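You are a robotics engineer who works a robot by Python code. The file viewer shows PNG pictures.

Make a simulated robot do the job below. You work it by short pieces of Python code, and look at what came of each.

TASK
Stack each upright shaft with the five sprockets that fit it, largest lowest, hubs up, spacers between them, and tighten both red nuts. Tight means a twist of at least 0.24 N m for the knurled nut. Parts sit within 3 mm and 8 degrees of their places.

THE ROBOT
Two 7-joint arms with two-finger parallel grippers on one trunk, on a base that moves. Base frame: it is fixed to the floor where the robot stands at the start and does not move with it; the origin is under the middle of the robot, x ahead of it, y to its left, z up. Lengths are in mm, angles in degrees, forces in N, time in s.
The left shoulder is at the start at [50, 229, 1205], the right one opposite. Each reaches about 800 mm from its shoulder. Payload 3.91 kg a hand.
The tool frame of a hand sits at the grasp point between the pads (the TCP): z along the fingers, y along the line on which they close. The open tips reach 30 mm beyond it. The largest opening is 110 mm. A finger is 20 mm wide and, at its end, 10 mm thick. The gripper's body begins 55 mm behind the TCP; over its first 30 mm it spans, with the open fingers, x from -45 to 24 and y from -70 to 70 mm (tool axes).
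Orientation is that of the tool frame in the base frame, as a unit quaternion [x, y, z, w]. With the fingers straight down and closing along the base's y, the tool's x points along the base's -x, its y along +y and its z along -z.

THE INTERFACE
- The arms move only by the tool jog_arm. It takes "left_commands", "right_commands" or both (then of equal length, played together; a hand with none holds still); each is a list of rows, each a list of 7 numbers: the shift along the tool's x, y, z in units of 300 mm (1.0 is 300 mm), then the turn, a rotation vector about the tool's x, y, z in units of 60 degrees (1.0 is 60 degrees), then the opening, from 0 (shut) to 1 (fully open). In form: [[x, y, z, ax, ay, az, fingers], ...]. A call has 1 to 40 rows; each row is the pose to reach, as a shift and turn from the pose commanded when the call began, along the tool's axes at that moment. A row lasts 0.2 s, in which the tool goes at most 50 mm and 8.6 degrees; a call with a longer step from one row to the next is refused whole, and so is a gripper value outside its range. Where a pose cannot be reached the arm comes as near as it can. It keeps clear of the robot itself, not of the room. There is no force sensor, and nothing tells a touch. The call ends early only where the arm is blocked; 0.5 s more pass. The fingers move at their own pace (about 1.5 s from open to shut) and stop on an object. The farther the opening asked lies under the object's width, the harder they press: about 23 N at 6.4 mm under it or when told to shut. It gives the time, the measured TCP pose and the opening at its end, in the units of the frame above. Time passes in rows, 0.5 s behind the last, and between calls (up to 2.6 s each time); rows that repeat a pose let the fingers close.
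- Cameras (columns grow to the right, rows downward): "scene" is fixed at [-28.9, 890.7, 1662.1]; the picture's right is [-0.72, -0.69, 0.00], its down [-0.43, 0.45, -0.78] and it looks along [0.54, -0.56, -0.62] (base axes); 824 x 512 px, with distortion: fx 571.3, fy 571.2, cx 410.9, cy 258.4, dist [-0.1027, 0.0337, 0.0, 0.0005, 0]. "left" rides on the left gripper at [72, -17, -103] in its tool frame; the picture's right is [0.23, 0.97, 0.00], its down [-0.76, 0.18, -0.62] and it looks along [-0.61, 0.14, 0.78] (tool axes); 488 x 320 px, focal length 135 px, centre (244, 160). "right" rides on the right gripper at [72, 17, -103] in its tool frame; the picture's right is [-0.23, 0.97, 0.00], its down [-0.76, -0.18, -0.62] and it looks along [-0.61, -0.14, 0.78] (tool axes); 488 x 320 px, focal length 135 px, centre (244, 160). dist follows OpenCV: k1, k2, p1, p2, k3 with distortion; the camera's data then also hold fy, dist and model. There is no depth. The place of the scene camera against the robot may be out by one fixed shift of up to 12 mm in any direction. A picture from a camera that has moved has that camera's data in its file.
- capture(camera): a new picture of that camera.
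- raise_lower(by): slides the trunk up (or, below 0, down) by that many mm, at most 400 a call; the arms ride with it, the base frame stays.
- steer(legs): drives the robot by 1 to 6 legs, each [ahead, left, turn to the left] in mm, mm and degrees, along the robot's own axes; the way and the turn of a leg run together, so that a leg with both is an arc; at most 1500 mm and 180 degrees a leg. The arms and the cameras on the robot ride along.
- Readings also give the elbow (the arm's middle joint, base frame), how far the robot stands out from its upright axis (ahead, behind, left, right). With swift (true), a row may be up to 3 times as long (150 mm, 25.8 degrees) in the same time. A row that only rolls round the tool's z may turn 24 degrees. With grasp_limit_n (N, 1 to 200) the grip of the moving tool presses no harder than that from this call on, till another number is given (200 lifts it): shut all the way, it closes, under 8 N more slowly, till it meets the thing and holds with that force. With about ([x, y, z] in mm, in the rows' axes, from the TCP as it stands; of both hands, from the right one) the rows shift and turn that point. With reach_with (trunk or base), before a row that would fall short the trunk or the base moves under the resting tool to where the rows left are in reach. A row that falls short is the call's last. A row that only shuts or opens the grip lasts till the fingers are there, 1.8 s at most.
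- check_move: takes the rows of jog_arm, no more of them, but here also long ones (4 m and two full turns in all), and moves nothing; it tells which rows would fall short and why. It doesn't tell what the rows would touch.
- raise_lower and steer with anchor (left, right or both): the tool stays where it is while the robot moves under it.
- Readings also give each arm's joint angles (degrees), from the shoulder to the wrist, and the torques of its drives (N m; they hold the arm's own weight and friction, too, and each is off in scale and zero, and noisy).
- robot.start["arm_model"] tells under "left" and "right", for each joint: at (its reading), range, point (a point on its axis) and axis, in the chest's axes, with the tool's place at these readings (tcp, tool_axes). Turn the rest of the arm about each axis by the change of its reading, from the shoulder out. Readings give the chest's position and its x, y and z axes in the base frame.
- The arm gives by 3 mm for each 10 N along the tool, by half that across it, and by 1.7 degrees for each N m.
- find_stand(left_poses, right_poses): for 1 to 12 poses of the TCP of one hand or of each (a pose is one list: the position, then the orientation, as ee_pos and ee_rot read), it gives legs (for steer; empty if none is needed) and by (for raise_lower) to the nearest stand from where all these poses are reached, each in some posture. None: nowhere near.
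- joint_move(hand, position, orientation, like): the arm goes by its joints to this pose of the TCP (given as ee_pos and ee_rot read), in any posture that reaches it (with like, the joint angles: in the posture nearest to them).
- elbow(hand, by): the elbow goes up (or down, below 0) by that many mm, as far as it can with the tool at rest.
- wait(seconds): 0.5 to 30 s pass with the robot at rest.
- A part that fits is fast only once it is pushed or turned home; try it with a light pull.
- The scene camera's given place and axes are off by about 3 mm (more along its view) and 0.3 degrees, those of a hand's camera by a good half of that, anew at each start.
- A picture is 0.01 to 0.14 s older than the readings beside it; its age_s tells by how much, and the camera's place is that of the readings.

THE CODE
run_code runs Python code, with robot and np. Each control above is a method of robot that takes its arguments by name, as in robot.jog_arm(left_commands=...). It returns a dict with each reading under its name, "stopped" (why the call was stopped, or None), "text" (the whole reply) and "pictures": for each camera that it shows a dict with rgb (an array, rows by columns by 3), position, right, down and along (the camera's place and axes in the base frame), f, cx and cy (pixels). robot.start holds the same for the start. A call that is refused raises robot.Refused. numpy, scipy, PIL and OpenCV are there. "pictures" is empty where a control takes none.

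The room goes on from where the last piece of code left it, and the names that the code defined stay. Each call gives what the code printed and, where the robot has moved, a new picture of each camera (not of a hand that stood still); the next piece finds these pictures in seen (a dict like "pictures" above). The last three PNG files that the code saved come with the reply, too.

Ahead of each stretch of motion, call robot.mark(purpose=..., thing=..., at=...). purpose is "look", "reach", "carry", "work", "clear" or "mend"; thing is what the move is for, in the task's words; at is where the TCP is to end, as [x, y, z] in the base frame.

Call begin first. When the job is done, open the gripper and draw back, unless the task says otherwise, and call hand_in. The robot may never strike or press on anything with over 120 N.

Request:
begin()

```text
The code runs in /workdir/runs/start0.
clock: 0.0
left_ee_pos: [159.9, 240.9, 1283.1]
left_ee_rot: [0.0, 1.0, 0.001, 0.0]
left_gripper_width: 110.2
left_joint angles: [20.7, 124.2, 40.6, 130.9, -21.6, 103.8, -122.6]
left_joint torques: [0.73, 5.36, 1.8, -5.27, -0.03, -0.01, 0.0]
left_elbow: [-3.8, 478.7, 1386.1]
right_ee_pos: [288.6, 9.6, 1219.7]
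right_ee_rot: [0.0, 1.0, 0.0, 0.001]
right_gripper_width: 110.0
right_joint angles: [102.9, 8.4, -62.2, 107.2, -67.3, 113.4, -73.2]
right_joint torques: [10.73, 0.62, 5.16, -1.05, 0.05, 0.08, 0.0]
right_elbow: [348.9, -256.9, 1285.5]
trunk travel left (down, up): [-425.0, 78.0]
robot x, y, heading: [0.3, -0.6, 0.0]
stands out: [413.0, 295.0, 549.0, 320.0]
chest position: [0.7, -1.8, 1205.7]
chest axes: [[1.0, 0.0, 0.0], [0.0, 1.0, 0.0], [0.0, 0.0, 1.0]]
at 0 s; pictures: scene, right, left
```

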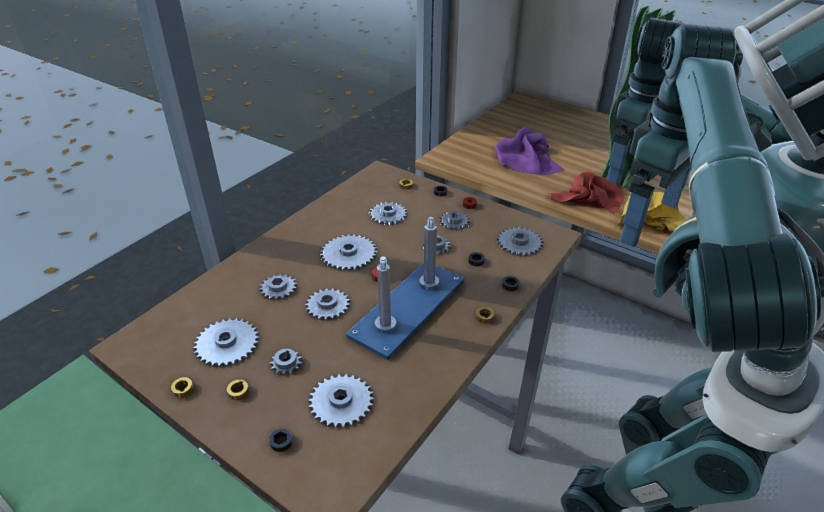

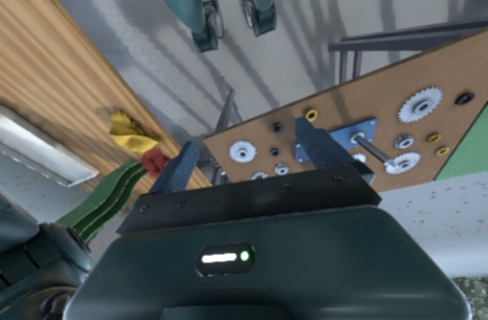

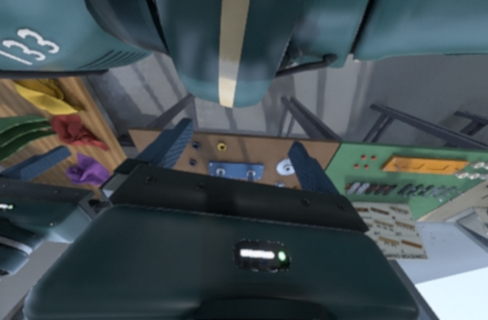

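```python
import cv2, json
from PIL import Image
print(robot.start.keys())
print(robot.start['text'])
print(json.dumps(robot.start['arm_model'], default=lambda o: np.asarray(o).tolist()))
P=robot.start['pictures']
for k,v in P.items():
    print(k,{a:b for a,b in v.items() if a!='rgb'})
im=P['scene']['rgb']
def zoom(im,x0,y0,x1,y1,s,name):
    c=im[y0:y1,x0:x1]
    c=cv2.resize(c,None,fx=s,fy=s,interpolation=cv2.INTER_CUBIC)
    Image.fromarray(c).save(name)
zoom(im,150,230,430,470,5,'a.png')
zoom(im,310,160,570,360,5,'b.png')
```

```text
dict_keys(['stopped', 'text', 'clock', 'left_ee_pos', 'left_ee_rot', 'left_gripper_width', 'left_joint angles', 'left_joint torques', 'left_elbow', 'right_ee_pos', 'right_ee_rot', 'right_gripper_width', 'right_joint angles', 'right_joint torques', 'right_elbow', 'trunk travel left (down, up)', 'robot x, y, heading', 'stands out', 'chest position', 'chest axes', 'pictures', 'arm_model'])
clock: 0.0
left_ee_pos: [159.9, 240.9, 1283.1]
left_ee_rot: [0.0, 1.0, 0.001, 0.0]
left_gripper_width: 110.2
left_joint angles: [20.7, 124.2, 40.6, 130.9, -21.6, 103.8, -122.6]
left_joint torques: [0.73, 5.36, 1.8, -5.27, -0.03, -0.01, 0.0]
left_elbow: [-3.8, 478.7, 1386.1]
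right_ee_pos: [288.6, 9.6, 1219.7]
right_ee_rot: [0.0, 1.0, 0.0, 0.001]
right_gripper_width: 110.0
right_joint angles: [102.9, 8.4, -62.2, 107.2, -67.3, 113.4, -73.2]
right_joint torques: [10.73, 0.62, 5.16, -1.05, 0.05, 0.08, 0.0]
right_elbow: [348.9, -256.9, 1285.5]
trunk travel left (down, up): [-425.0, 78.0]
robot x, y, heading: [0.3, -0.6, 0.0]
stands out: [413.0, 295.0, 549.0, 320.0]
chest position: [0.7, -1.8, 1205.7]
chest axes: [[1.0, 0.0, 0.0], [0.0, 1.0, 0.0], [0.0, 0.0, 1.0]]
{"left": {"at": [20.74, 124.24, 40.55, 130.86, -21.58, 103.81, -122.6], "range": [[-66.0, 170.0], [-23.0, 147.0], [-147.0, 147.0], [2.0, 144.0], [-164.0, 164.0], [-115.0, 115.0], [-172.0, 172.0]], "point": [[50.0, 164.6, 0.0], [50.0, 229.0, 0.0], [31.5, 305.9, 48.9], [-1.4, 478.0, 178.6], [52.7, 407.2, 219.6], [159.6, 240.4, 268.4], [159.6, 240.4, 213.4]], "axis": [[0.0, -1.0, 0.0], [0.9352, 0.0, 0.3542], [0.1993, -0.8267, -0.5262], [0.8305, 0.4275, -0.3571], [-0.5238, 0.8175, -0.2393], [0.842, 0.5395, 0.0], [-0.0003, 0.0005, 1.0]], "slides": [false, false, false, false, false, false, false], "tcp": [159.6, 240.3, 78.4], "tool_axes": [[-1.0, -0.0008, -0.0003], [-0.0008, 1.0, -0.0005], [0.0003, -0.0005, -1.0]]}, "right": {"at": [102.91, 8.35, -62.18, 107.24, -67.29, 113.35, -73.17], "range": [[-66.0, 170.0], [-23.0, 147.0], [-147.0, 147.0], [2.0, 144.0], [-164.0, 164.0], [-115.0, 115.0], [-172.0, 172.0]], "point": [[50.0, -164.6, 0.0], [50.0, -229.0, 0.0], [139.7, -242.5, 20.6], [349.4, -256.5, 78.2], [342.4, -169.8, 123.3], [288.2, 9.5, 204.2], [288.2, 9.5, 149.2]], "axis": [[0.0, -1.0, 0.0], [0.2234, 0.0, -0.9747], [0.9644, -0.1453, 0.221], [-0.2636, -0.4618, 0.8469], [-0.2658, 0.8788, 0.3964], [-0.9572, -0.2895, 0.0], [0.0, 0.0001, -1.0]], "slides": [false, false, false, false, false,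 false, false], "tcp": [288.2, 9.5, 14.2], "tool_axes": [[-1.0, 0.0001, 0.0], [0.0001, 1.0, 0.0001], [0.0, 0.0001, -1.0]]}}
scene {'position': array([ -28.9,  890.7, 1662.1]), 'right': array([-0.7193, -0.6947,  0.    ]), 'down': array([-0.4332,  0.4486, -0.7818]), 'along': array([ 0.5431, -0.5624, -0.6236]), 'f': 571.3, 'cx': 410.9, 'cy': 258.4, 'fy': 571.2, 'dist': array([-0.1027,  0.0337,  0.    ,  0.0005,  0.    ]), 'model': 'radial', 'age_s': 0.057}
right {'position': array([ 216.4,   27.6, 1322.3]), 'right': array([ 2.259e-01,  9.741e-01, -2.000e-04]), 'down': array([ 0.7619, -0.1766,  0.6231]), 'along': array([ 0.607 , -0.1409, -0.7822]), 'f': 134.7, 'cx': 244.0, 'cy': 160.0, 'age_s': 0.02}
left {'position': array([  88.2,  223.8, 1387.7]), 'right': array([-0.2282,  0.9736, -0.0022]), 'down': array([0.7612, 0.1798, 0.6231]), 'along': array([ 0.607 ,  0.1406, -0.7822]), 'f': 134.7, 'cx': 244.0, 'cy': 160.0, 'age_s': 0.025}
at 0 s; pictures: a.png, b.png
```

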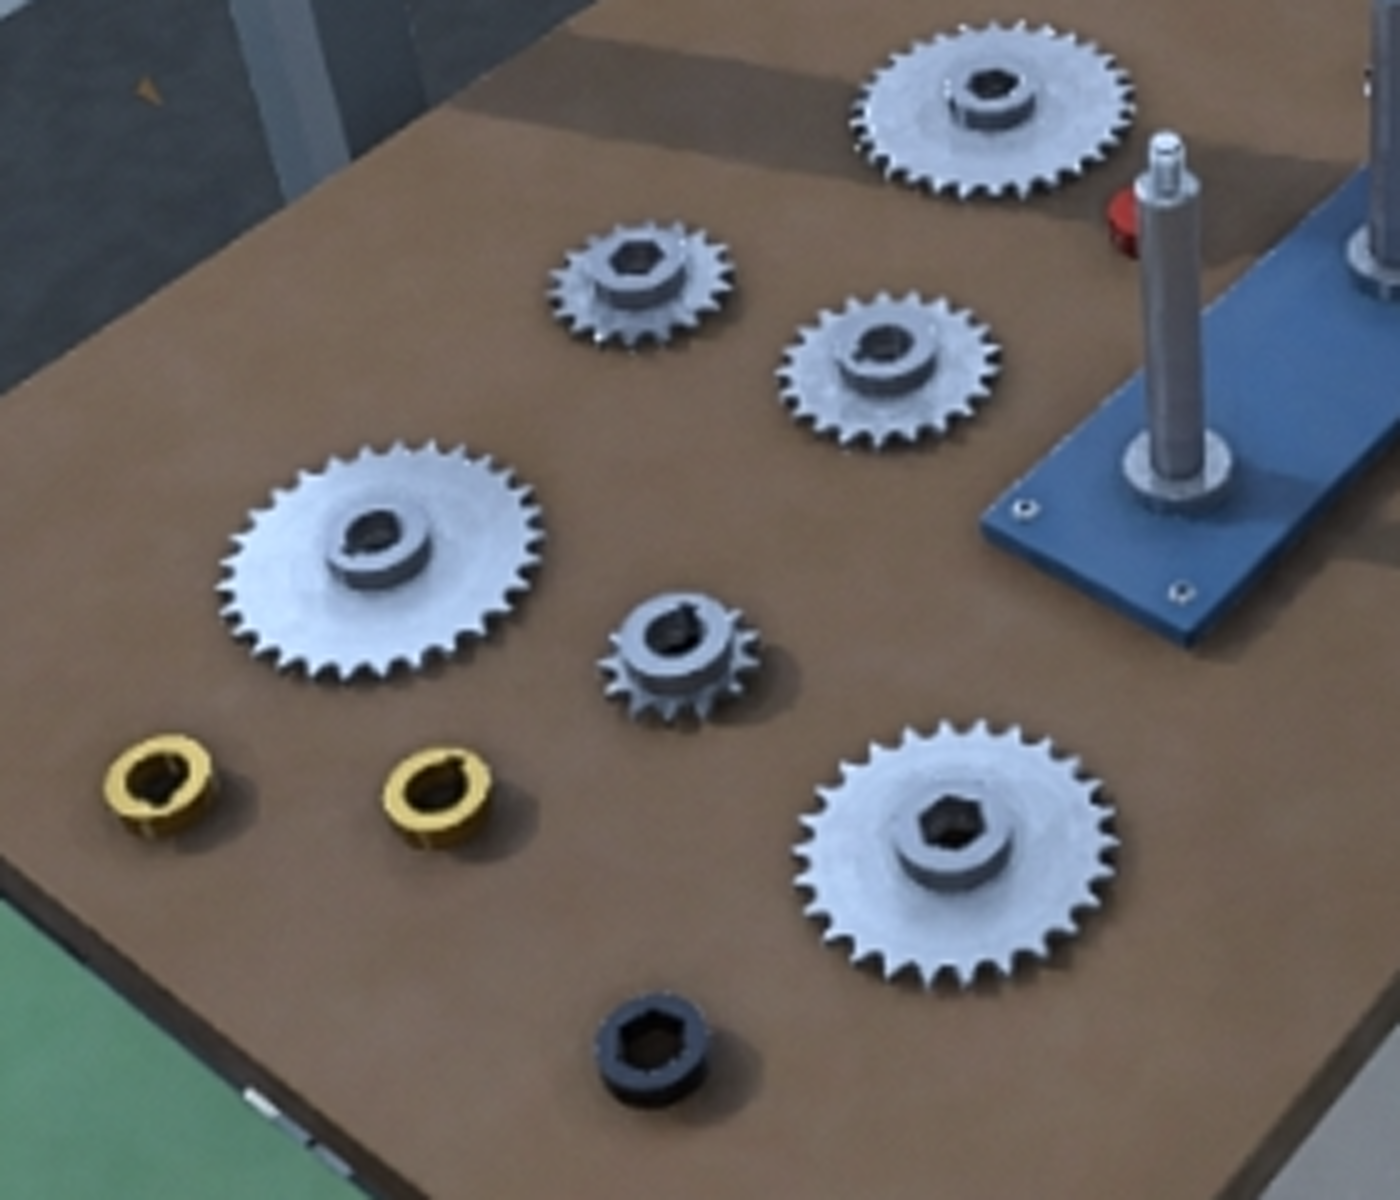

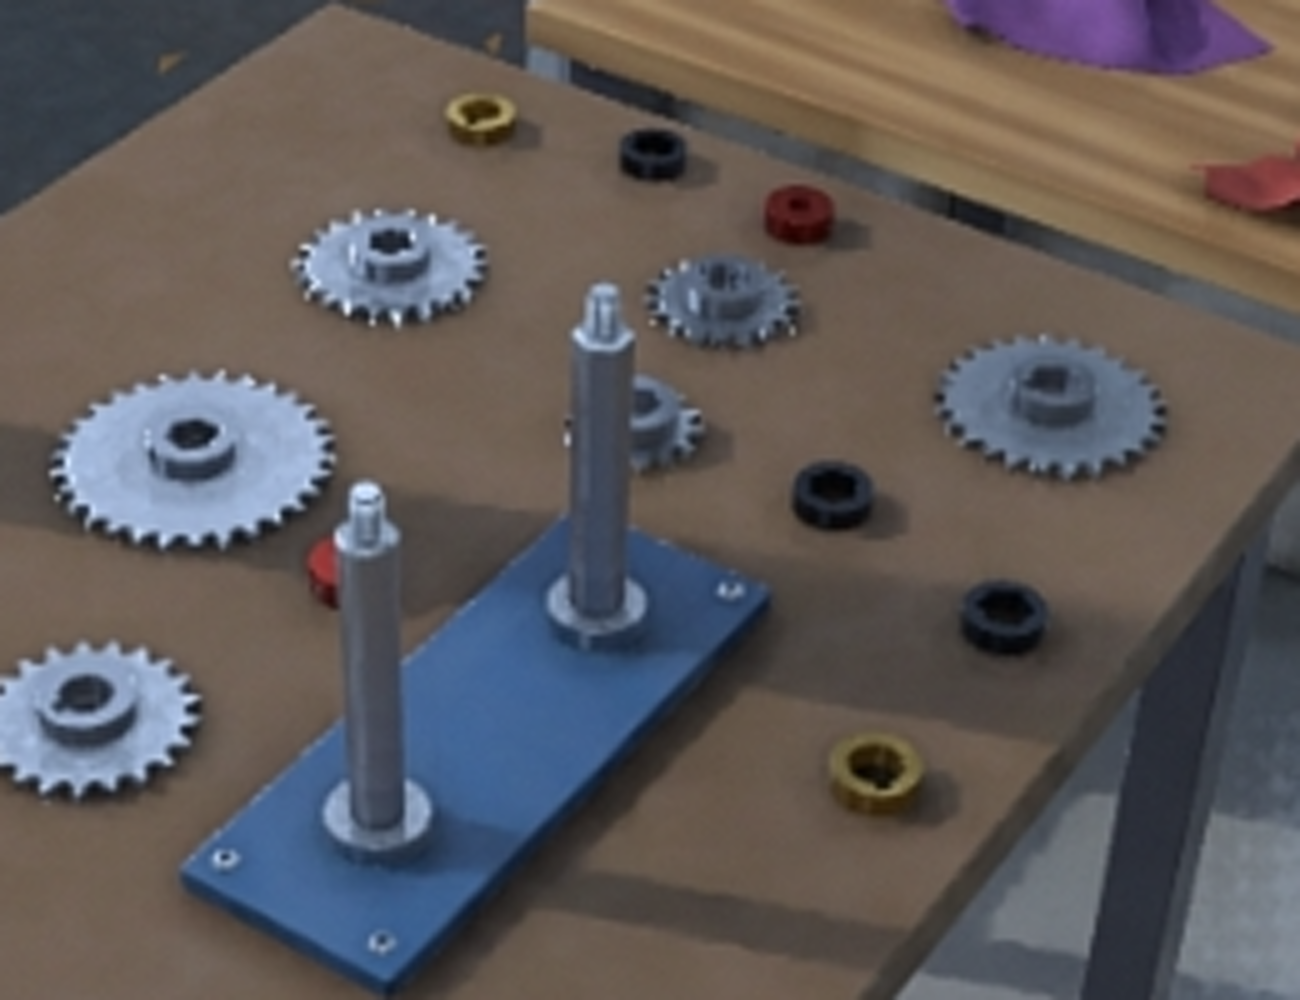

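```python
def cap(c):
    r=robot.capture(camera=c); return r['pictures'][c]
ims=[cap('scene') for i in range(6)]
print([np.abs(ims[0]['rgb'].astype(float)-i['rgb']).mean() for i in ims])
S0=dict(ims[0]); S0['rgb']=np.mean([i['rgb'] for i in ims],0).round().astype(np.uint8)
R0=cap('right'); L0=cap('left')
zoom(R0['rgb'],190,60,488,210,5,'a.png')
zoom(L0['rgb'],120,100,360,200,6,'b.png')
zoom(S0['rgb'],340,200,480,370,8,'c.png')
```

```text
[np.float64(0.0), np.float64(0.8287215248280745), np.float64(0.8284173366707119), np.float64(0.8299406477548543), np.float64(0.8300836556937702), np.float64(0.8296933467334142)]
at 0 s; pictures: a.png, b.png, c.png
```

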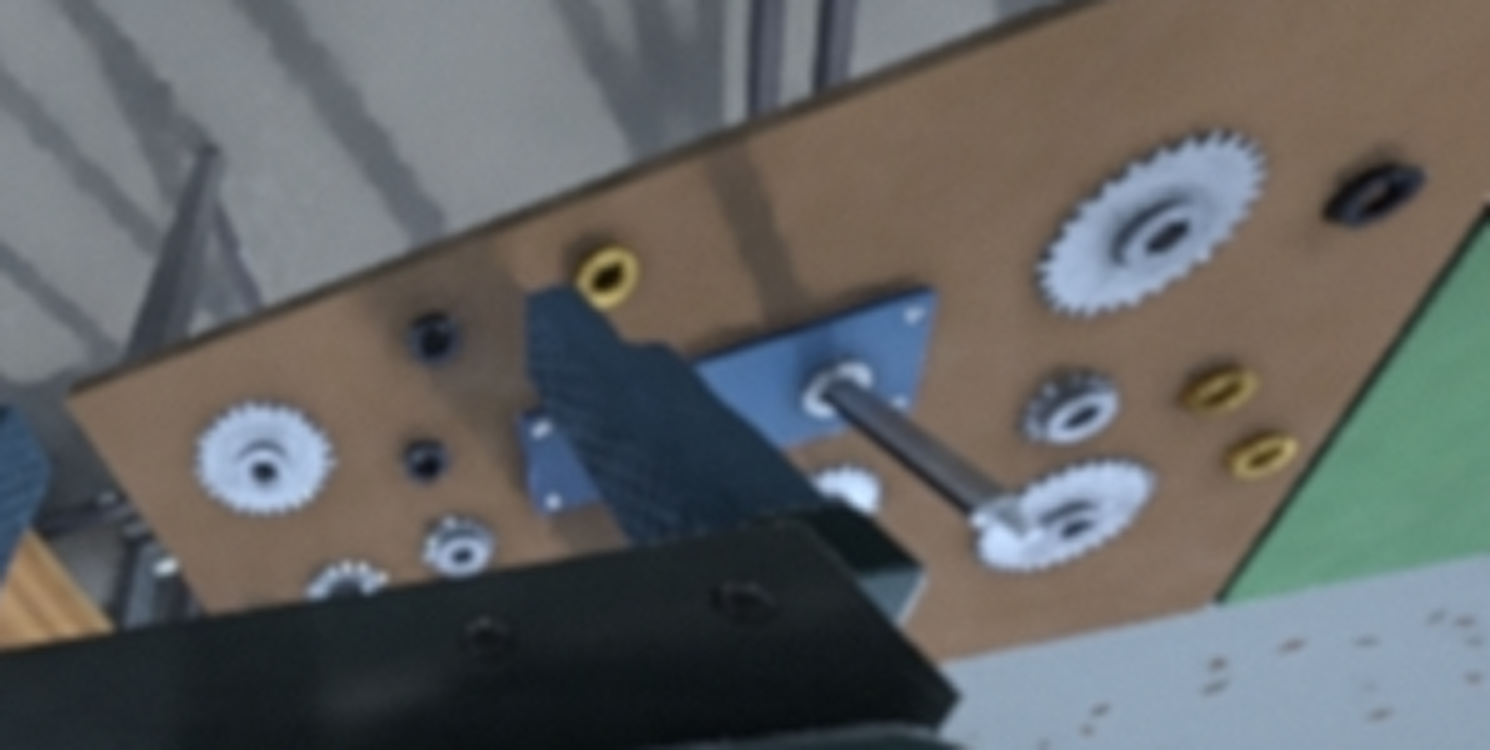

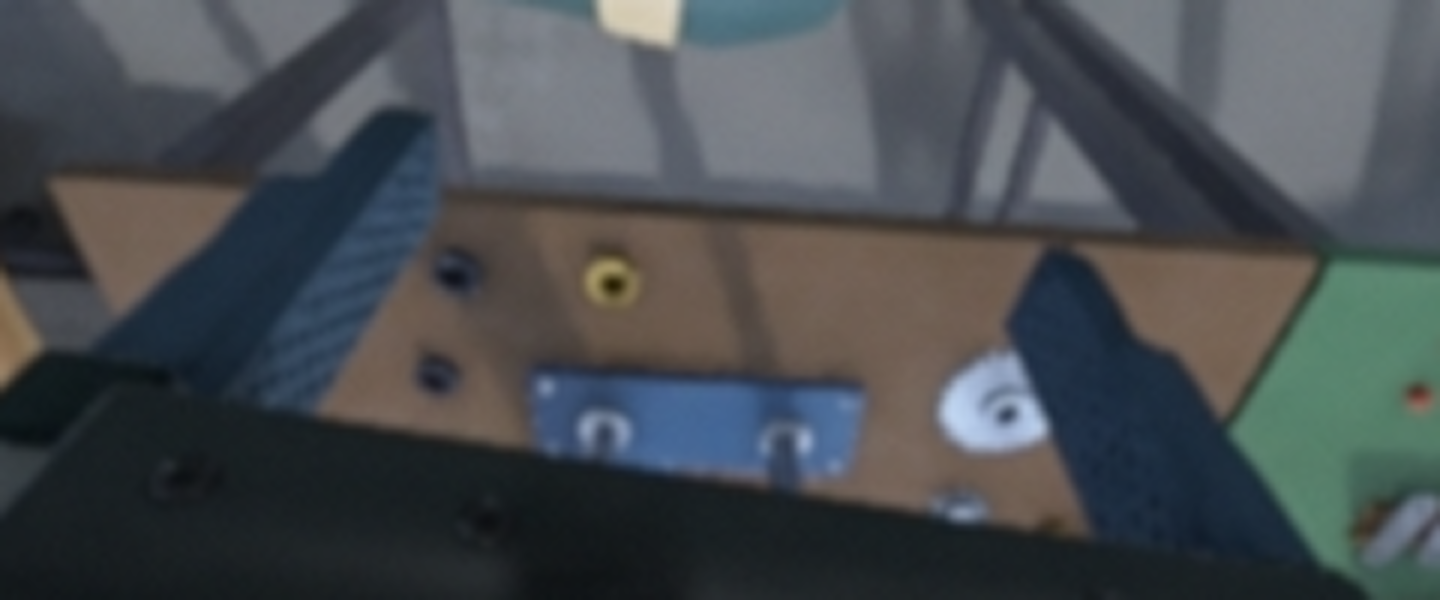

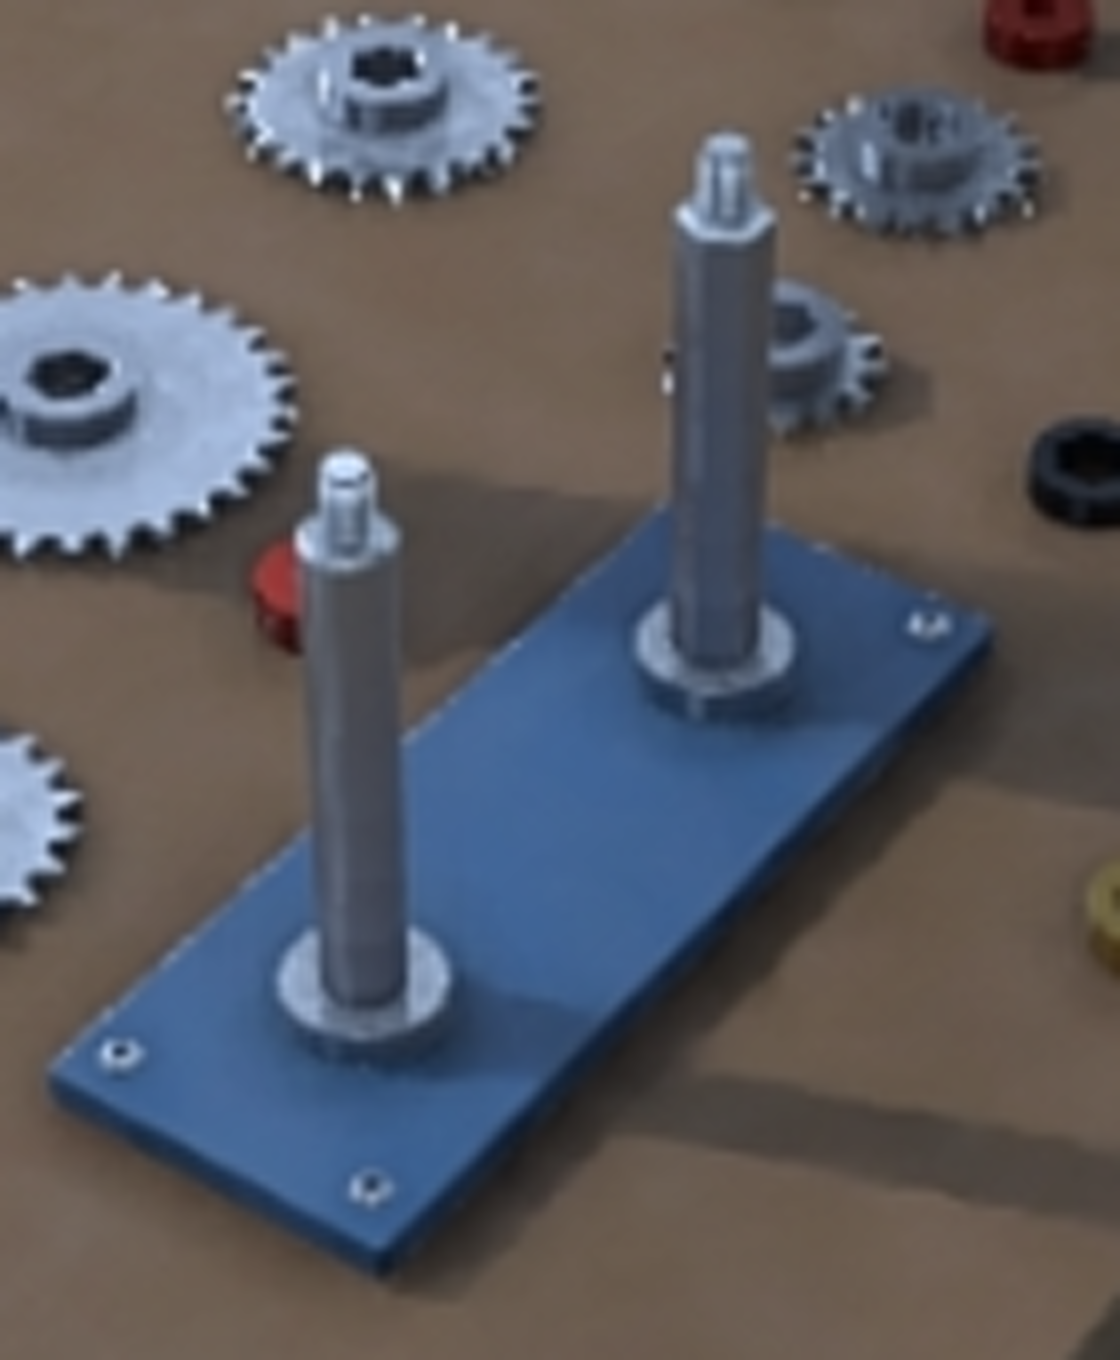

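```python
from scipy.spatial.transform import Rotation as Rot
from scipy.optimize import least_squares
np.set_printoptions(precision=2,suppress=True,linewidth=160)
def camR(c):
    M=np.array([c['right'],c['down'],c['along']]).T
    u,s,vt=np.linalg.svd(M); return u@vt
def proj(c,X):
    X=np.atleast_2d(np.asarray(X,float)); q=(X-c['position'])@camR(c)
    x=q[:,0]/q[:,2]; y=q[:,1]/q[:,2]
    if 'dist' in c:
        k1,k2,p1,p2,k3=c['dist']; r2=x*x+y*y; f=1+k1*r2+k2*r2*r2+k3*r2**3
        x,y=x*f+2*p1*x*y+p2*(r2+2*x*x), y*f+p1*(r2+2*y*y)+2*p2*x*y
    return np.c_[c['f']*x+c['cx'],c.get('fy',c['f'])*y+c['cy']]
def ray(c,uv):
    x=(uv[0]-c['cx'])/c['f']; y=(uv[1]-c['cy'])/c.get('fy',c['f'])
    if 'dist' in c:
        p=cv2.undistortPoints(np.array([[[x,y]]],float),np.eye(3),np.array(c['dist'],float))[0,0]; x,y=p
    d=camR(c)@np.array([x,y,1.]); return d/np.linalg.norm(d)
def onz(c,uv,z):
    d=ray(c,uv); return c['position']+d*(z-c['position'][2])/d[2]
def tri(obs):
    A=np.zeros((3,3)); b=np.zeros(3)
    for c,uv in obs:
        d=ray(c,uv); M=np.eye(3)-np.outer(d,d); A+=M; b+=M@c['position']
    X=np.linalg.solve(A,b)
    return X,[np.round(proj(c,X)[0]-uv,1).tolist() for c,uv in obs]
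s8=lambda x,y:(340+x/8,200+y/8)
sa=lambda x,y:(150+x/5,230+y/5)
sb=lambda x,y:(310+x/5,160+y/5)
ra=lambda x,y:(190+x/5,60+y/5)
la=lambda x,y:(120+x/6,100+y/6)
print('screw near-left',tri([(S0,s8(371,1186)),(R0,ra(914,315)),(L0,la(847,403))]))
print('screw far-left',tri([(S0,s8(120,1052)),(R0,ra(899,402)),(L0,la(836,466))]))
print('screw near-right',tri([(S0,s8(929,623)),(R0,ra(541,430)),(L0,la(546,387))]))
print('yellow',tri([(S0,sb(877,762)),(R0,ra(608,277)),(L0,la(611,283))]))
print('hub',tri([(S0,sa(953,822)),(R0,ra(1166,237)),(L0,la(1006,412))]))
print('hub',tri([(S0,sa(674,632)),(R0,ra(1079,416))]))
print('hub',tri([(S0,sb(1050,381)),(R0,ra(263,470))]))
print('corner',tri([(S0,(581.5,232.5)),(R0,ra(68,400)),(L0,la(50,180))]))
print('collar',tri([(S0,s8(365,981)),(R0,ra(838,391)),(L0,la(786,442))]))
print('collar',tri([(S0,s8(716,648)),(L0,la(604,433))]))
print('tip',tri([(S0,s8(347,466)),(R0,ra(1030,535))]))
```

```text
screw near-left (array([498.16, 409.32, 886.68]), [[0.0, -1.2], [-0.7, 0.5], [0.6, -0.4]])
screw far-left (array([569.94, 421.79, 887.88]), [[0.1, -1.1], [-0.5, 0.4], [0.6, -0.5]])
screw near-right (array([538.85, 166.01, 883.36]), [[-0.1, -1.5], [-0.3, 0.5], [0.7, -0.7]])
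yellow (array([427.16, 205.96, 883.48]), [[0.7, -1.0], [-0.7, 1.0], [1.1, -0.5]])
hub (array([474.08, 538.92, 891.73]), [[0.3, -1.0], [-1.2, 0.7], [0.8, -0.3]])
hub (array([609.58, 555.16, 890.76]), [[0.0, 0.1], [0.0, 0.0]])
hub (array([528.58, -50.74, 879.05]), [[-0.0, -0.0], [-0.0, -0.0]])
corner (array([ 441.53, -186.52,  866.69]), [[0.4, -1.3], [-0.2, 0.8], [1.3, -0.9]])
collar (array([542.92, 369.04, 895.24]), [[-0.5, -2.1], [-0.5, 0.2], [0.6, -0.7]])
collar (array([571.28, 216.76, 889.63]), [[-1.1, -2.6], [0.4, -1.1]])
tip (array([ 540.57,  370.35, 1050.35]), [[-0.4, -0.9], [-0.1, -0.7]])
at 0 s; pictures: none, as the robot has not moved
```

```python
def rect(c,x0,x1,y0,y1,z,res):
    # top view: image up = +x, image left = +y
    xs=np.arange(x1,x0,-res)-res/2; ys=np.arange(y1,y0,-res)-res/2
    X,Y=np.meshgrid(xs,ys,indexing='ij')
    uv=proj(c,np.c_[X.ravel(),Y.ravel(),np.full(X.size,z)])-0.5
    return cv2.remap(c['rgb'],uv[:,0].reshape(X.shape).astype(np.float32),uv[:,1].reshape(X.shape).astype(np.float32),cv2.INTER_CUBIC)
T=rect(S0,300,980,-220,820,885,0.7).copy()
for x in range(300,980,100):
    r=int((980-x)/0.7); cv2.line(T,(0,r),(20,r),(255,255,0),1); cv2.putText(T,str(x),(22,r),0,0.5,(255,255,0))
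for y in range(-200,820,100):
    r=int((820-y)/0.7); cv2.line(T,(r,0),(r,20),(255,255,0),1); cv2.putText(T,str(y),(r,35),0,0.5,(255,255,0))
Image.fromarray(T).save('a.png')
```

```text
at 0 s; pictures: a.png
```

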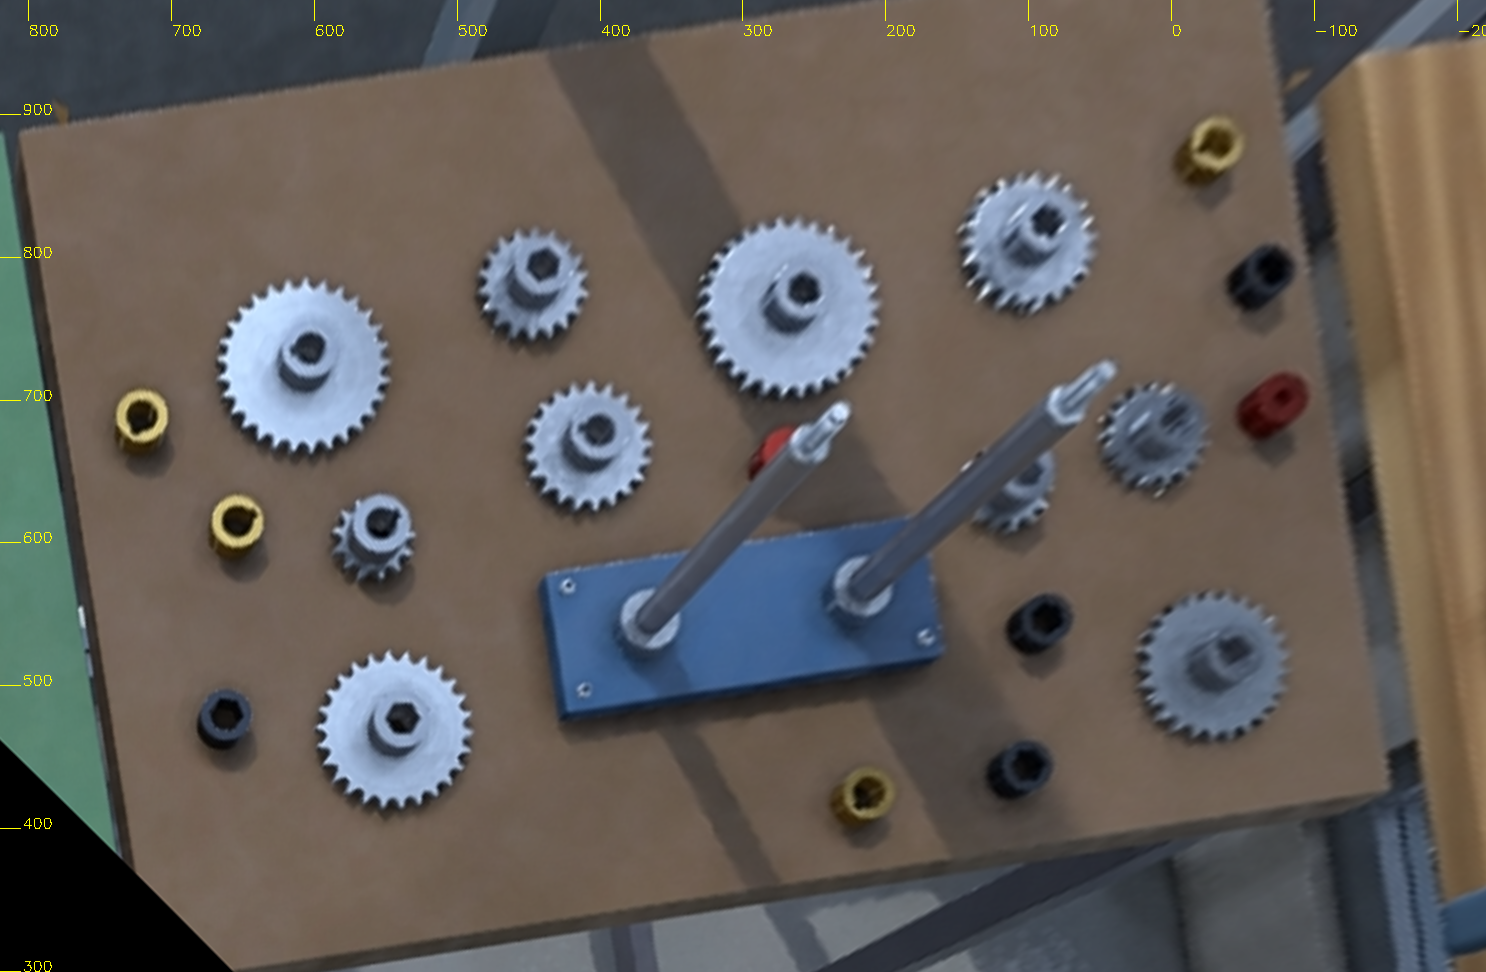

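```python
import time, os
print(os.cpu_count())
AM=robot.start['arm_model']
def fk(h,q,full=False):
    m=AM[h]; R=np.eye(3); t=np.zeros(3); pts=[]; axs=[]
    for i in range(7):
        p=np.array(m['point'][i]); a=np.array(m['axis'][i]); a=a/np.linalg.norm(a)
        pts.append(R@p+t); axs.append(R@a)
        Ri=Rot.from_rotvec(a*np.radians(q[i]-m['at'][i])).as_matrix()
        t=R@(p-Ri@p)+t; R=R@Ri
    P=R@np.array(m['tcp'])+t; RR=R@np.array(m['tool_axes']).T
    return (P,RR,np.array(pts),np.array(axs)) if full else (P,RR)
for h in ['left','right']:
    P,RR,pts,axs=fk(h,[0]*7,True); print(h,P,'\n',RR,'\n',np.c_[pts,axs])
zoom(S0['rgb'],580,0,824,300,5,'a.png')
zoom(L0['rgb'],0,0,488,320,3,'b.png')
zoom(R0['rgb'],0,0,488,320,3,'c.png')
```

```text
2
left [  50.22  228.91 -800.14] 
 [[-1. -0.  0.]
 [-0.  1. -0.]
 [-0. -0. -1.]] 
 [[  50.    164.6     0.      0.     -1.      0.  ]
 [  50.    229.      0.      1.      0.      0.  ]
 [  50.03  228.95  -92.99   -0.     -0.      1.  ]
 [  70.06  229.02 -310.06    0.     -1.      0.  ]
 [  50.12  229.   -406.1    -0.      0.      1.  ]
 [  50.18  228.96 -610.14    0.     -1.      0.  ]
 [  50.23  228.95 -665.14   -0.      0.      1.  ]]
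right [  50.05 -228.94 -799.98] 
 [[-1.  0. -0.]
 [ 0.  1.  0.]
 [ 0.  0. -1.]] 
 [[  50.   -164.6     0.      0.     -1.      0.  ]
 [  50.   -229.      0.     -1.      0.      0.  ]
 [  50.04 -228.99  -93.02   -0.     -0.     -1.  ]
 [  70.04 -228.97 -310.02   -0.     -1.      0.  ]
 [  50.09 -228.97 -405.94   -0.      0.     -1.  ]
 [  50.06 -228.94 -609.98    0.     -1.     -0.  ]
 [  50.06 -228.94 -664.98   -0.      0.     -1.  ]]
at 0 s; pictures: a.png, b.png, c.png
```

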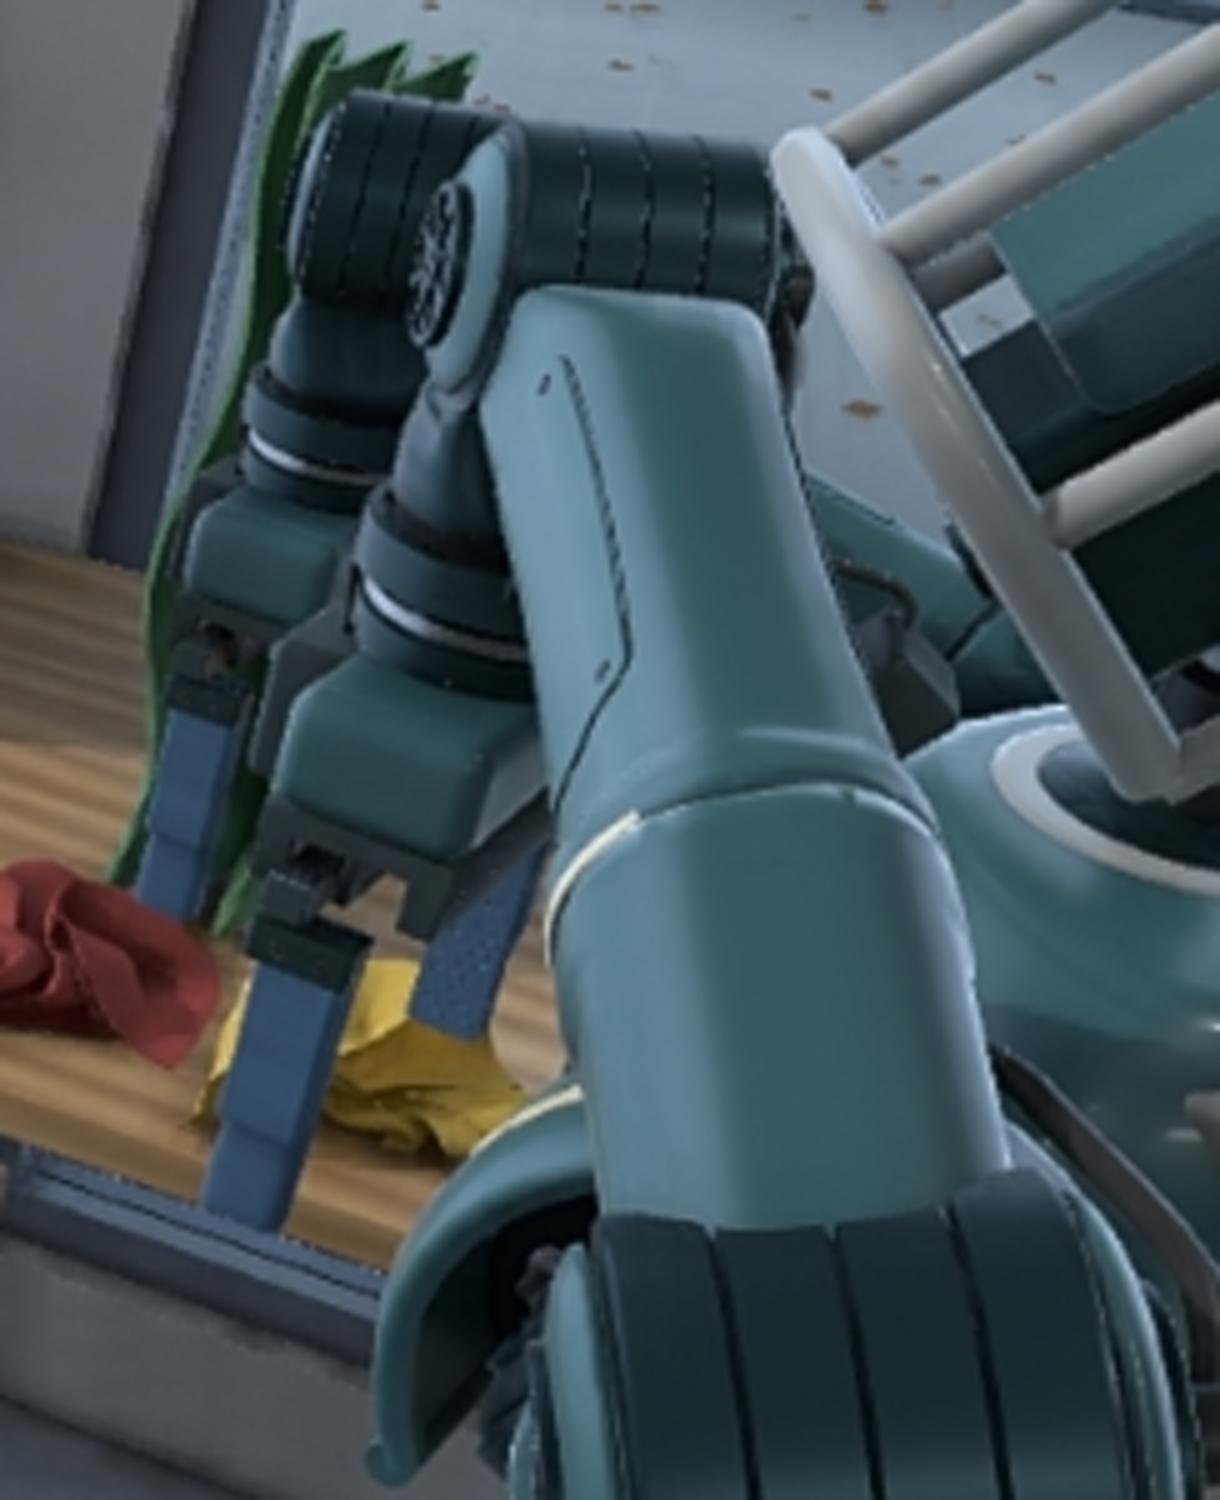

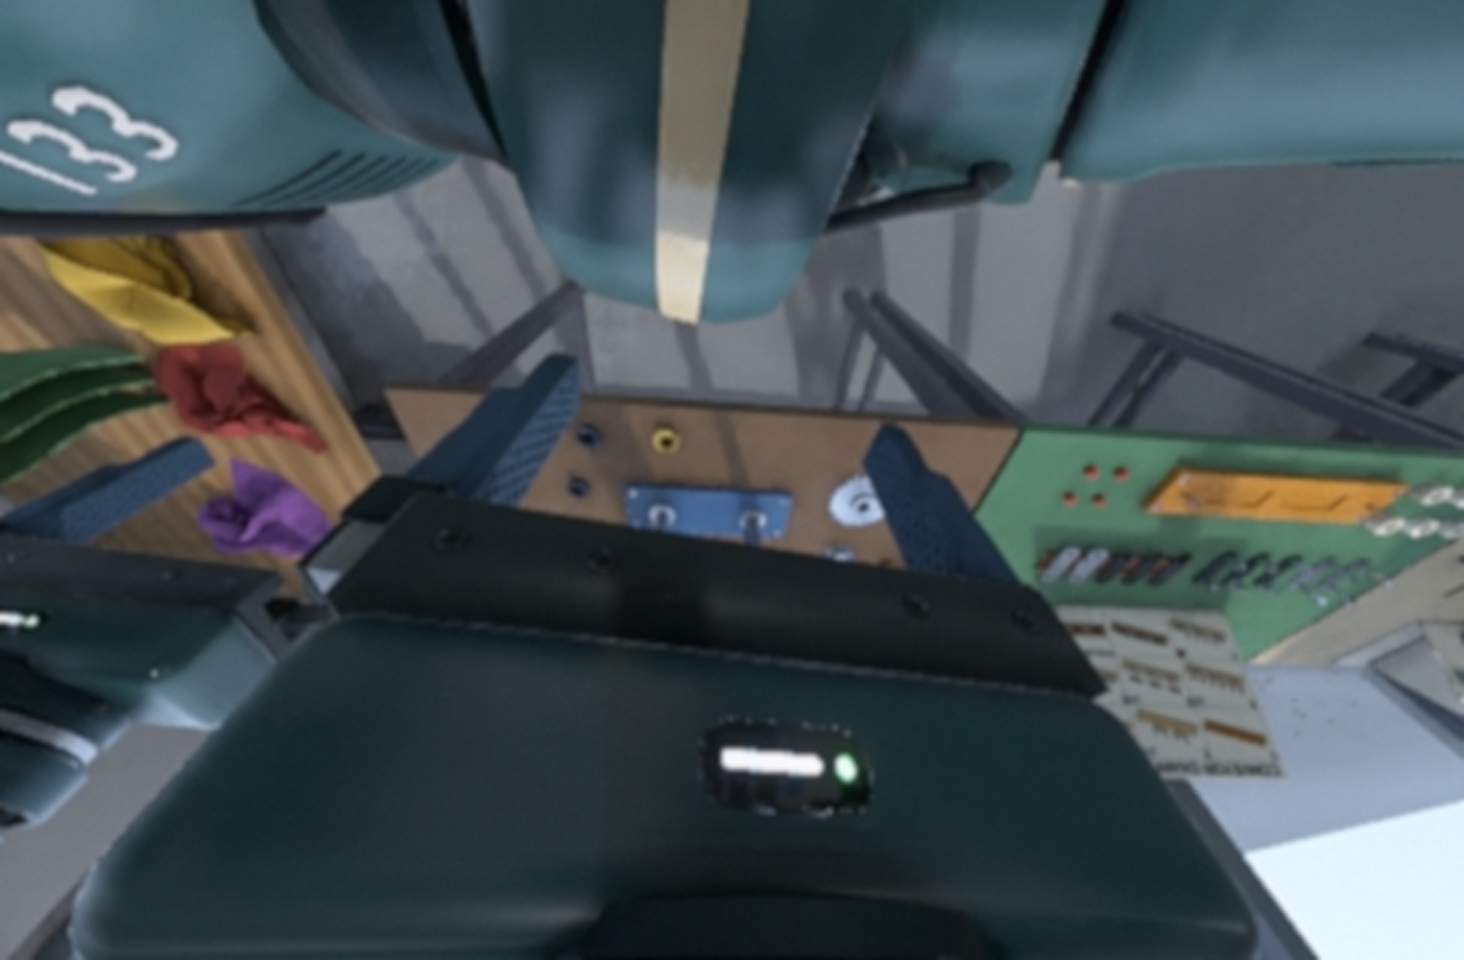

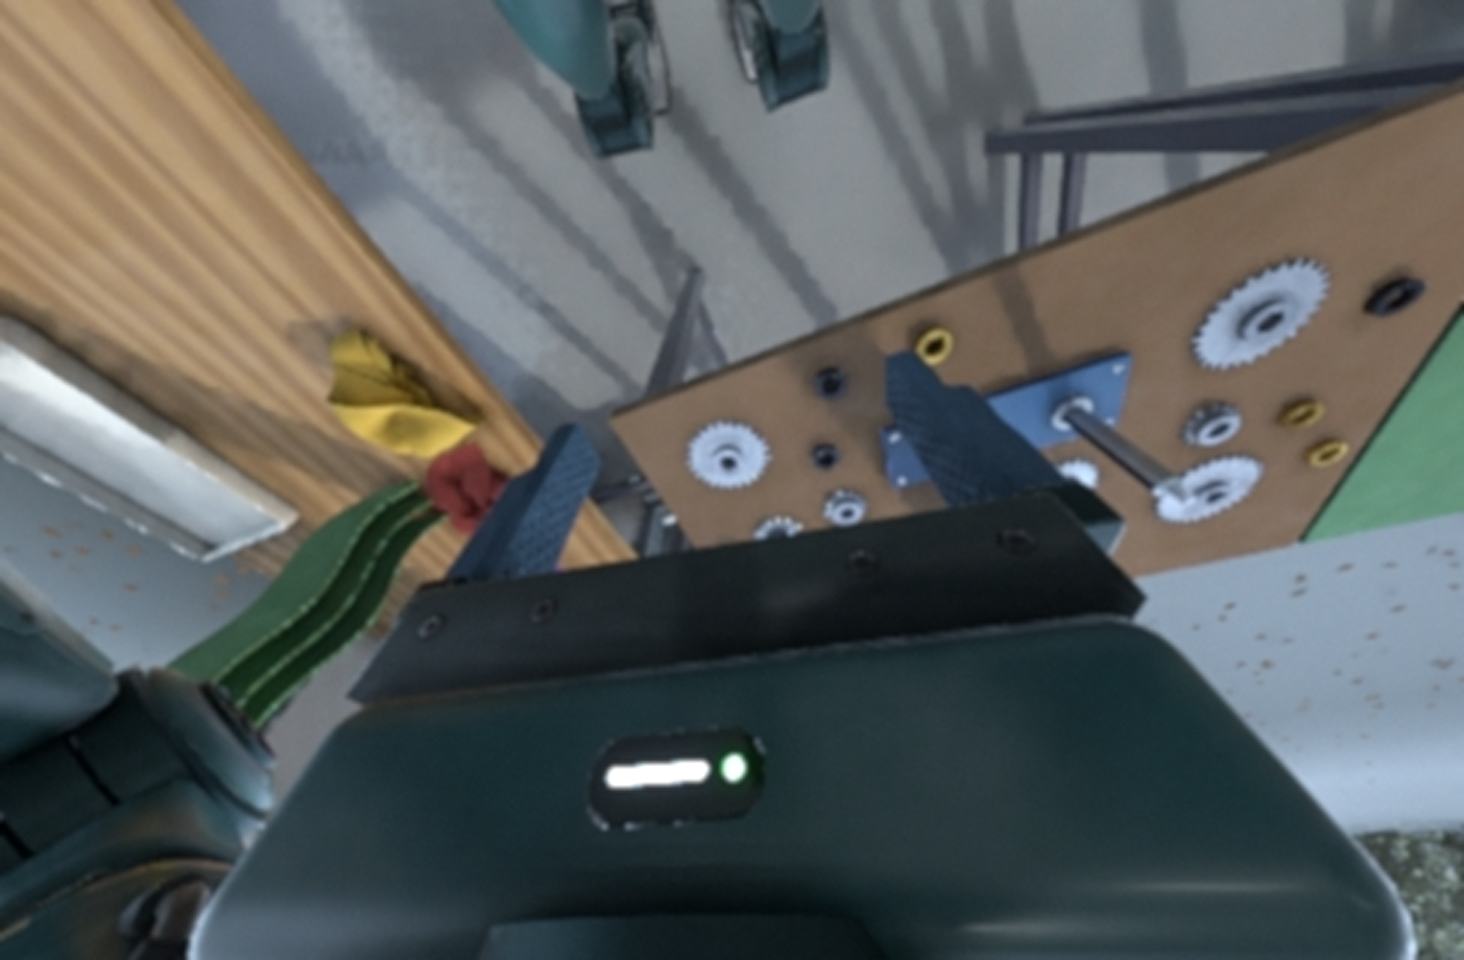

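```python
def Rx(a): a=np.radians(a); c,s=np.cos(a),np.sin(a); return np.array([[1,0,0],[0,c,-s],[0,s,c]])
def Ry(a): a=np.radians(a); c,s=np.cos(a),np.sin(a); return np.array([[c,0,s],[0,1,0],[-s,0,c]])
def Rz(a): a=np.radians(a); c,s=np.cos(a),np.sin(a); return np.array([[c,-s,0],[s,c,0],[0,0,1]])
RT0=np.diag([-1.,1,-1])
LIM=np.array(AM['left']['range'])
def toolR(yaw,tilt=30):
    # yaw: heading of the camera side (tool x); fingers lean toward that heading by tilt
    return Rz(yaw)@Ry(-tilt)@np.diag([1.,-1,-1])
print(toolR(0))
wrap=lambda a:(np.asarray(a)+180)%360-180
def ik_all(h,P,R,sw=np.arange(-20,131,5)):
    # P,R in chest frame; swivel 0 = elbow down, 90 = elbow out
    s=1 if h=='left' else -1
    S=np.array([50,229.*s,0]); W=P-190*R[:,2]; d=W-S; L=np.linalg.norm(d)
    la_,lb=np.hypot(20,310),np.hypot(20,300)
    if L>=la_+lb-0.5 or L<150: return []
    q4=np.degrees(np.arccos((L*L-la_**2-lb**2)/(2*la_*lb)))+np.degrees(np.arctan(20/310)+np.arctan(20/300))
    a=np.array([20,0,-310.]); w=a+Ry(-q4)@np.array([-20,0,-300.])
    n=d/L; e1=np.array([0,0,-1.])+n*n[2]; e1/=np.linalg.norm(e1); e2=np.cross(n,e1)*s
    al=a@w/L; rr=np.sqrt(la_**2-al**2); n0=w/L; p0=(a-al*n0)/rr
    F0=np.c_[n0,p0,np.cross(n0,p0)]; out=[]
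    for t in sw:
        p=np.cos(np.radians(t))*e1+np.sin(np.radians(t))*e2
        Rs=np.c_[n,p,np.cross(n,p)]@F0.T
        b=np.degrees(np.arcsin(-Rs[1,2])); y=np.degrees(np.arctan2(Rs[0,2],Rs[2,2])); z=np.degrees(np.arctan2(Rs[1,0],Rs[1,1]))
        M=(Rs@Ry(-q4)).T@R@RT0
        be=np.degrees(np.arccos(np.clip(M[2,2],-1,1))); al_=np.degrees(np.arctan2(M[1,2],M[0,2])); ga=np.degrees(np.arctan2(M[2,1],-M[2,0]))
        q567=[wrap((al_+180)*s),be,wrap((ga+180)*s)]
        best=None
        for (yy,bb,zz) in [(y,b,z),(y+180,180-b,z+180)]:
            q=np.array([wrap(-yy),wrap(bb*s),wrap(zz*s),q4]+q567,float)
            m=np.minimum(q-LIM[:,0],LIM[:,1]-q).min()
            if best is None or m>best[0]: best=(m,t,q,S+al*n+rr*p,W)
        out.append(best)
    return out
Pq,Rq=fk('left',[40,30,-20,70,-100,80,10]); 
for o in ik_all('left',Pq,Rq,[20,40,60]): print(o[:3], fk('left',o[2])[0]-Pq, np.abs(fk('left',o[2])[1]-Rq).max())
Pq,Rq=fk('right',[40,30,-20,70,-100,80,10]); 
for o in ik_all('right',Pq,Rq,[20,40,60]): print(o[:3], fk('right',o[2])[0]-Pq, np.abs(fk('right',o[2])[1]-Rq).max())
ZT=869
for uv in [(581.5,232.5),(377,160.5),(89,351),(365,511),(288,511)]: print(onz(S0,uv,ZT))
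px={'K1':sa(372,530),'K2':sb(1050,381),'K3':sa(884,344),'K4':sb(722,273),'K5':sa(674,632),
'H1':sa(991,83),'H2':sa(953,822),'H3':sb(390,241),'H4':sa(636,258),'H5':sb(640,399),
'Y1':sa(158,776),'Y2':sa(437,788),'Y3':sb(877,762),'Y4':sb(480,110),
'B1':sa(652,1038),'B2':sb(832,484),'B3':sb(1004,606),'B4':sb(652,146),'N1':sb(342,562),'N2':sb(799,204)}
POS={k:onz(S0,v,885 if k[0] in 'KHN' else 883) for k,v in px.items()}
for k,v in POS.items(): print(k,v)
print(onz(S0,s8(365,981),893),onz(S0,s8(716,648),893))
```

```text
[[ 0.87  0.    0.5 ]
 [ 0.   -1.    0.  ]
 [ 0.5   0.   -0.87]]
(np.float64(25.465285865503972), 20, array([  37.74,   20.56,   -4.84,   69.95, -113.71,   89.53,    7.07])) [0.16 0.02 0.05] 0.000219680294889342
(np.float64(36.63807042929463), 40, array([ 40.72,  31.48, -22.71,  69.95, -97.73,  78.36,  10.23])) [ 0.16 -0.01  0.04] 0.0002235687353557836
(np.float64(48.24174226675004), 60, array([ 48.35,  40.9 , -43.81,  69.95, -81.38,  66.76,  10.14])) [ 0.16 -0.04  0.03] 0.00021278839669364863
(np.float64(25.455984307556406), 20, array([  37.71,   20.56,   -4.82,   70.01, -113.72,   89.54,    7.11])) [ 0.   -0.01  0.03] 0.00011317601189414495
(np.float64(36.6360191624902), 40, array([ 40.68,  31.5 , -22.69,  70.01, -97.75,  78.36,  10.27])) [ 0.   -0.01  0.01] 0.00011651542563407419
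(np.float64(48.2479526448369), 60, array([ 48.32,  40.92, -43.78,  70.01, -81.41,  66.75,  10.18])) [ 0.   -0.01  0.  ] 0.00012521704620936658
[ 438.2 -178.1  869. ]
[1041.95  -79.12  869.  ]
[906.36 804.73 869.  ]
[301.38 644.71 869.  ]
[381.05 723.74 869.  ]
K1 [737.82 602.89 885.  ]
K2 [524.19 -43.5  885.  ]
K3 [678.99 400.93 885.  ]
K4 [690.2   -5.21 885.  ]
K5 [614.5  552.61 885.  ]
H1 [778.52 257.06 885.  ]
H2 [477.32 537.56 885.  ]
H3 [825.59  86.81 885.  ]
H4 [794.71 439.7  885.  ]
H5 [650.68  98.27 885.  ]
Y1 [690.86 719.87 883.  ]
Y2 [616.66 652.83 883.  ]
Y3 [426.71 208.79 883.  ]
Y4 [883.09 -35.05 883.  ]
B1 [481.76 660.18 883.  ]
B2 [550.02  84.07 883.  ]
B3 [446.46  98.1  883.  ]
B4 [794.03 -71.13 883.  ]
N1 [664.35 271.91 885.  ]
N2 [702.48 -78.82 885.  ]
[539.78 370.79 893.  ] [561.58 224.19 893.  ]
at 0 s; pictures: none, as the robot has not moved
```

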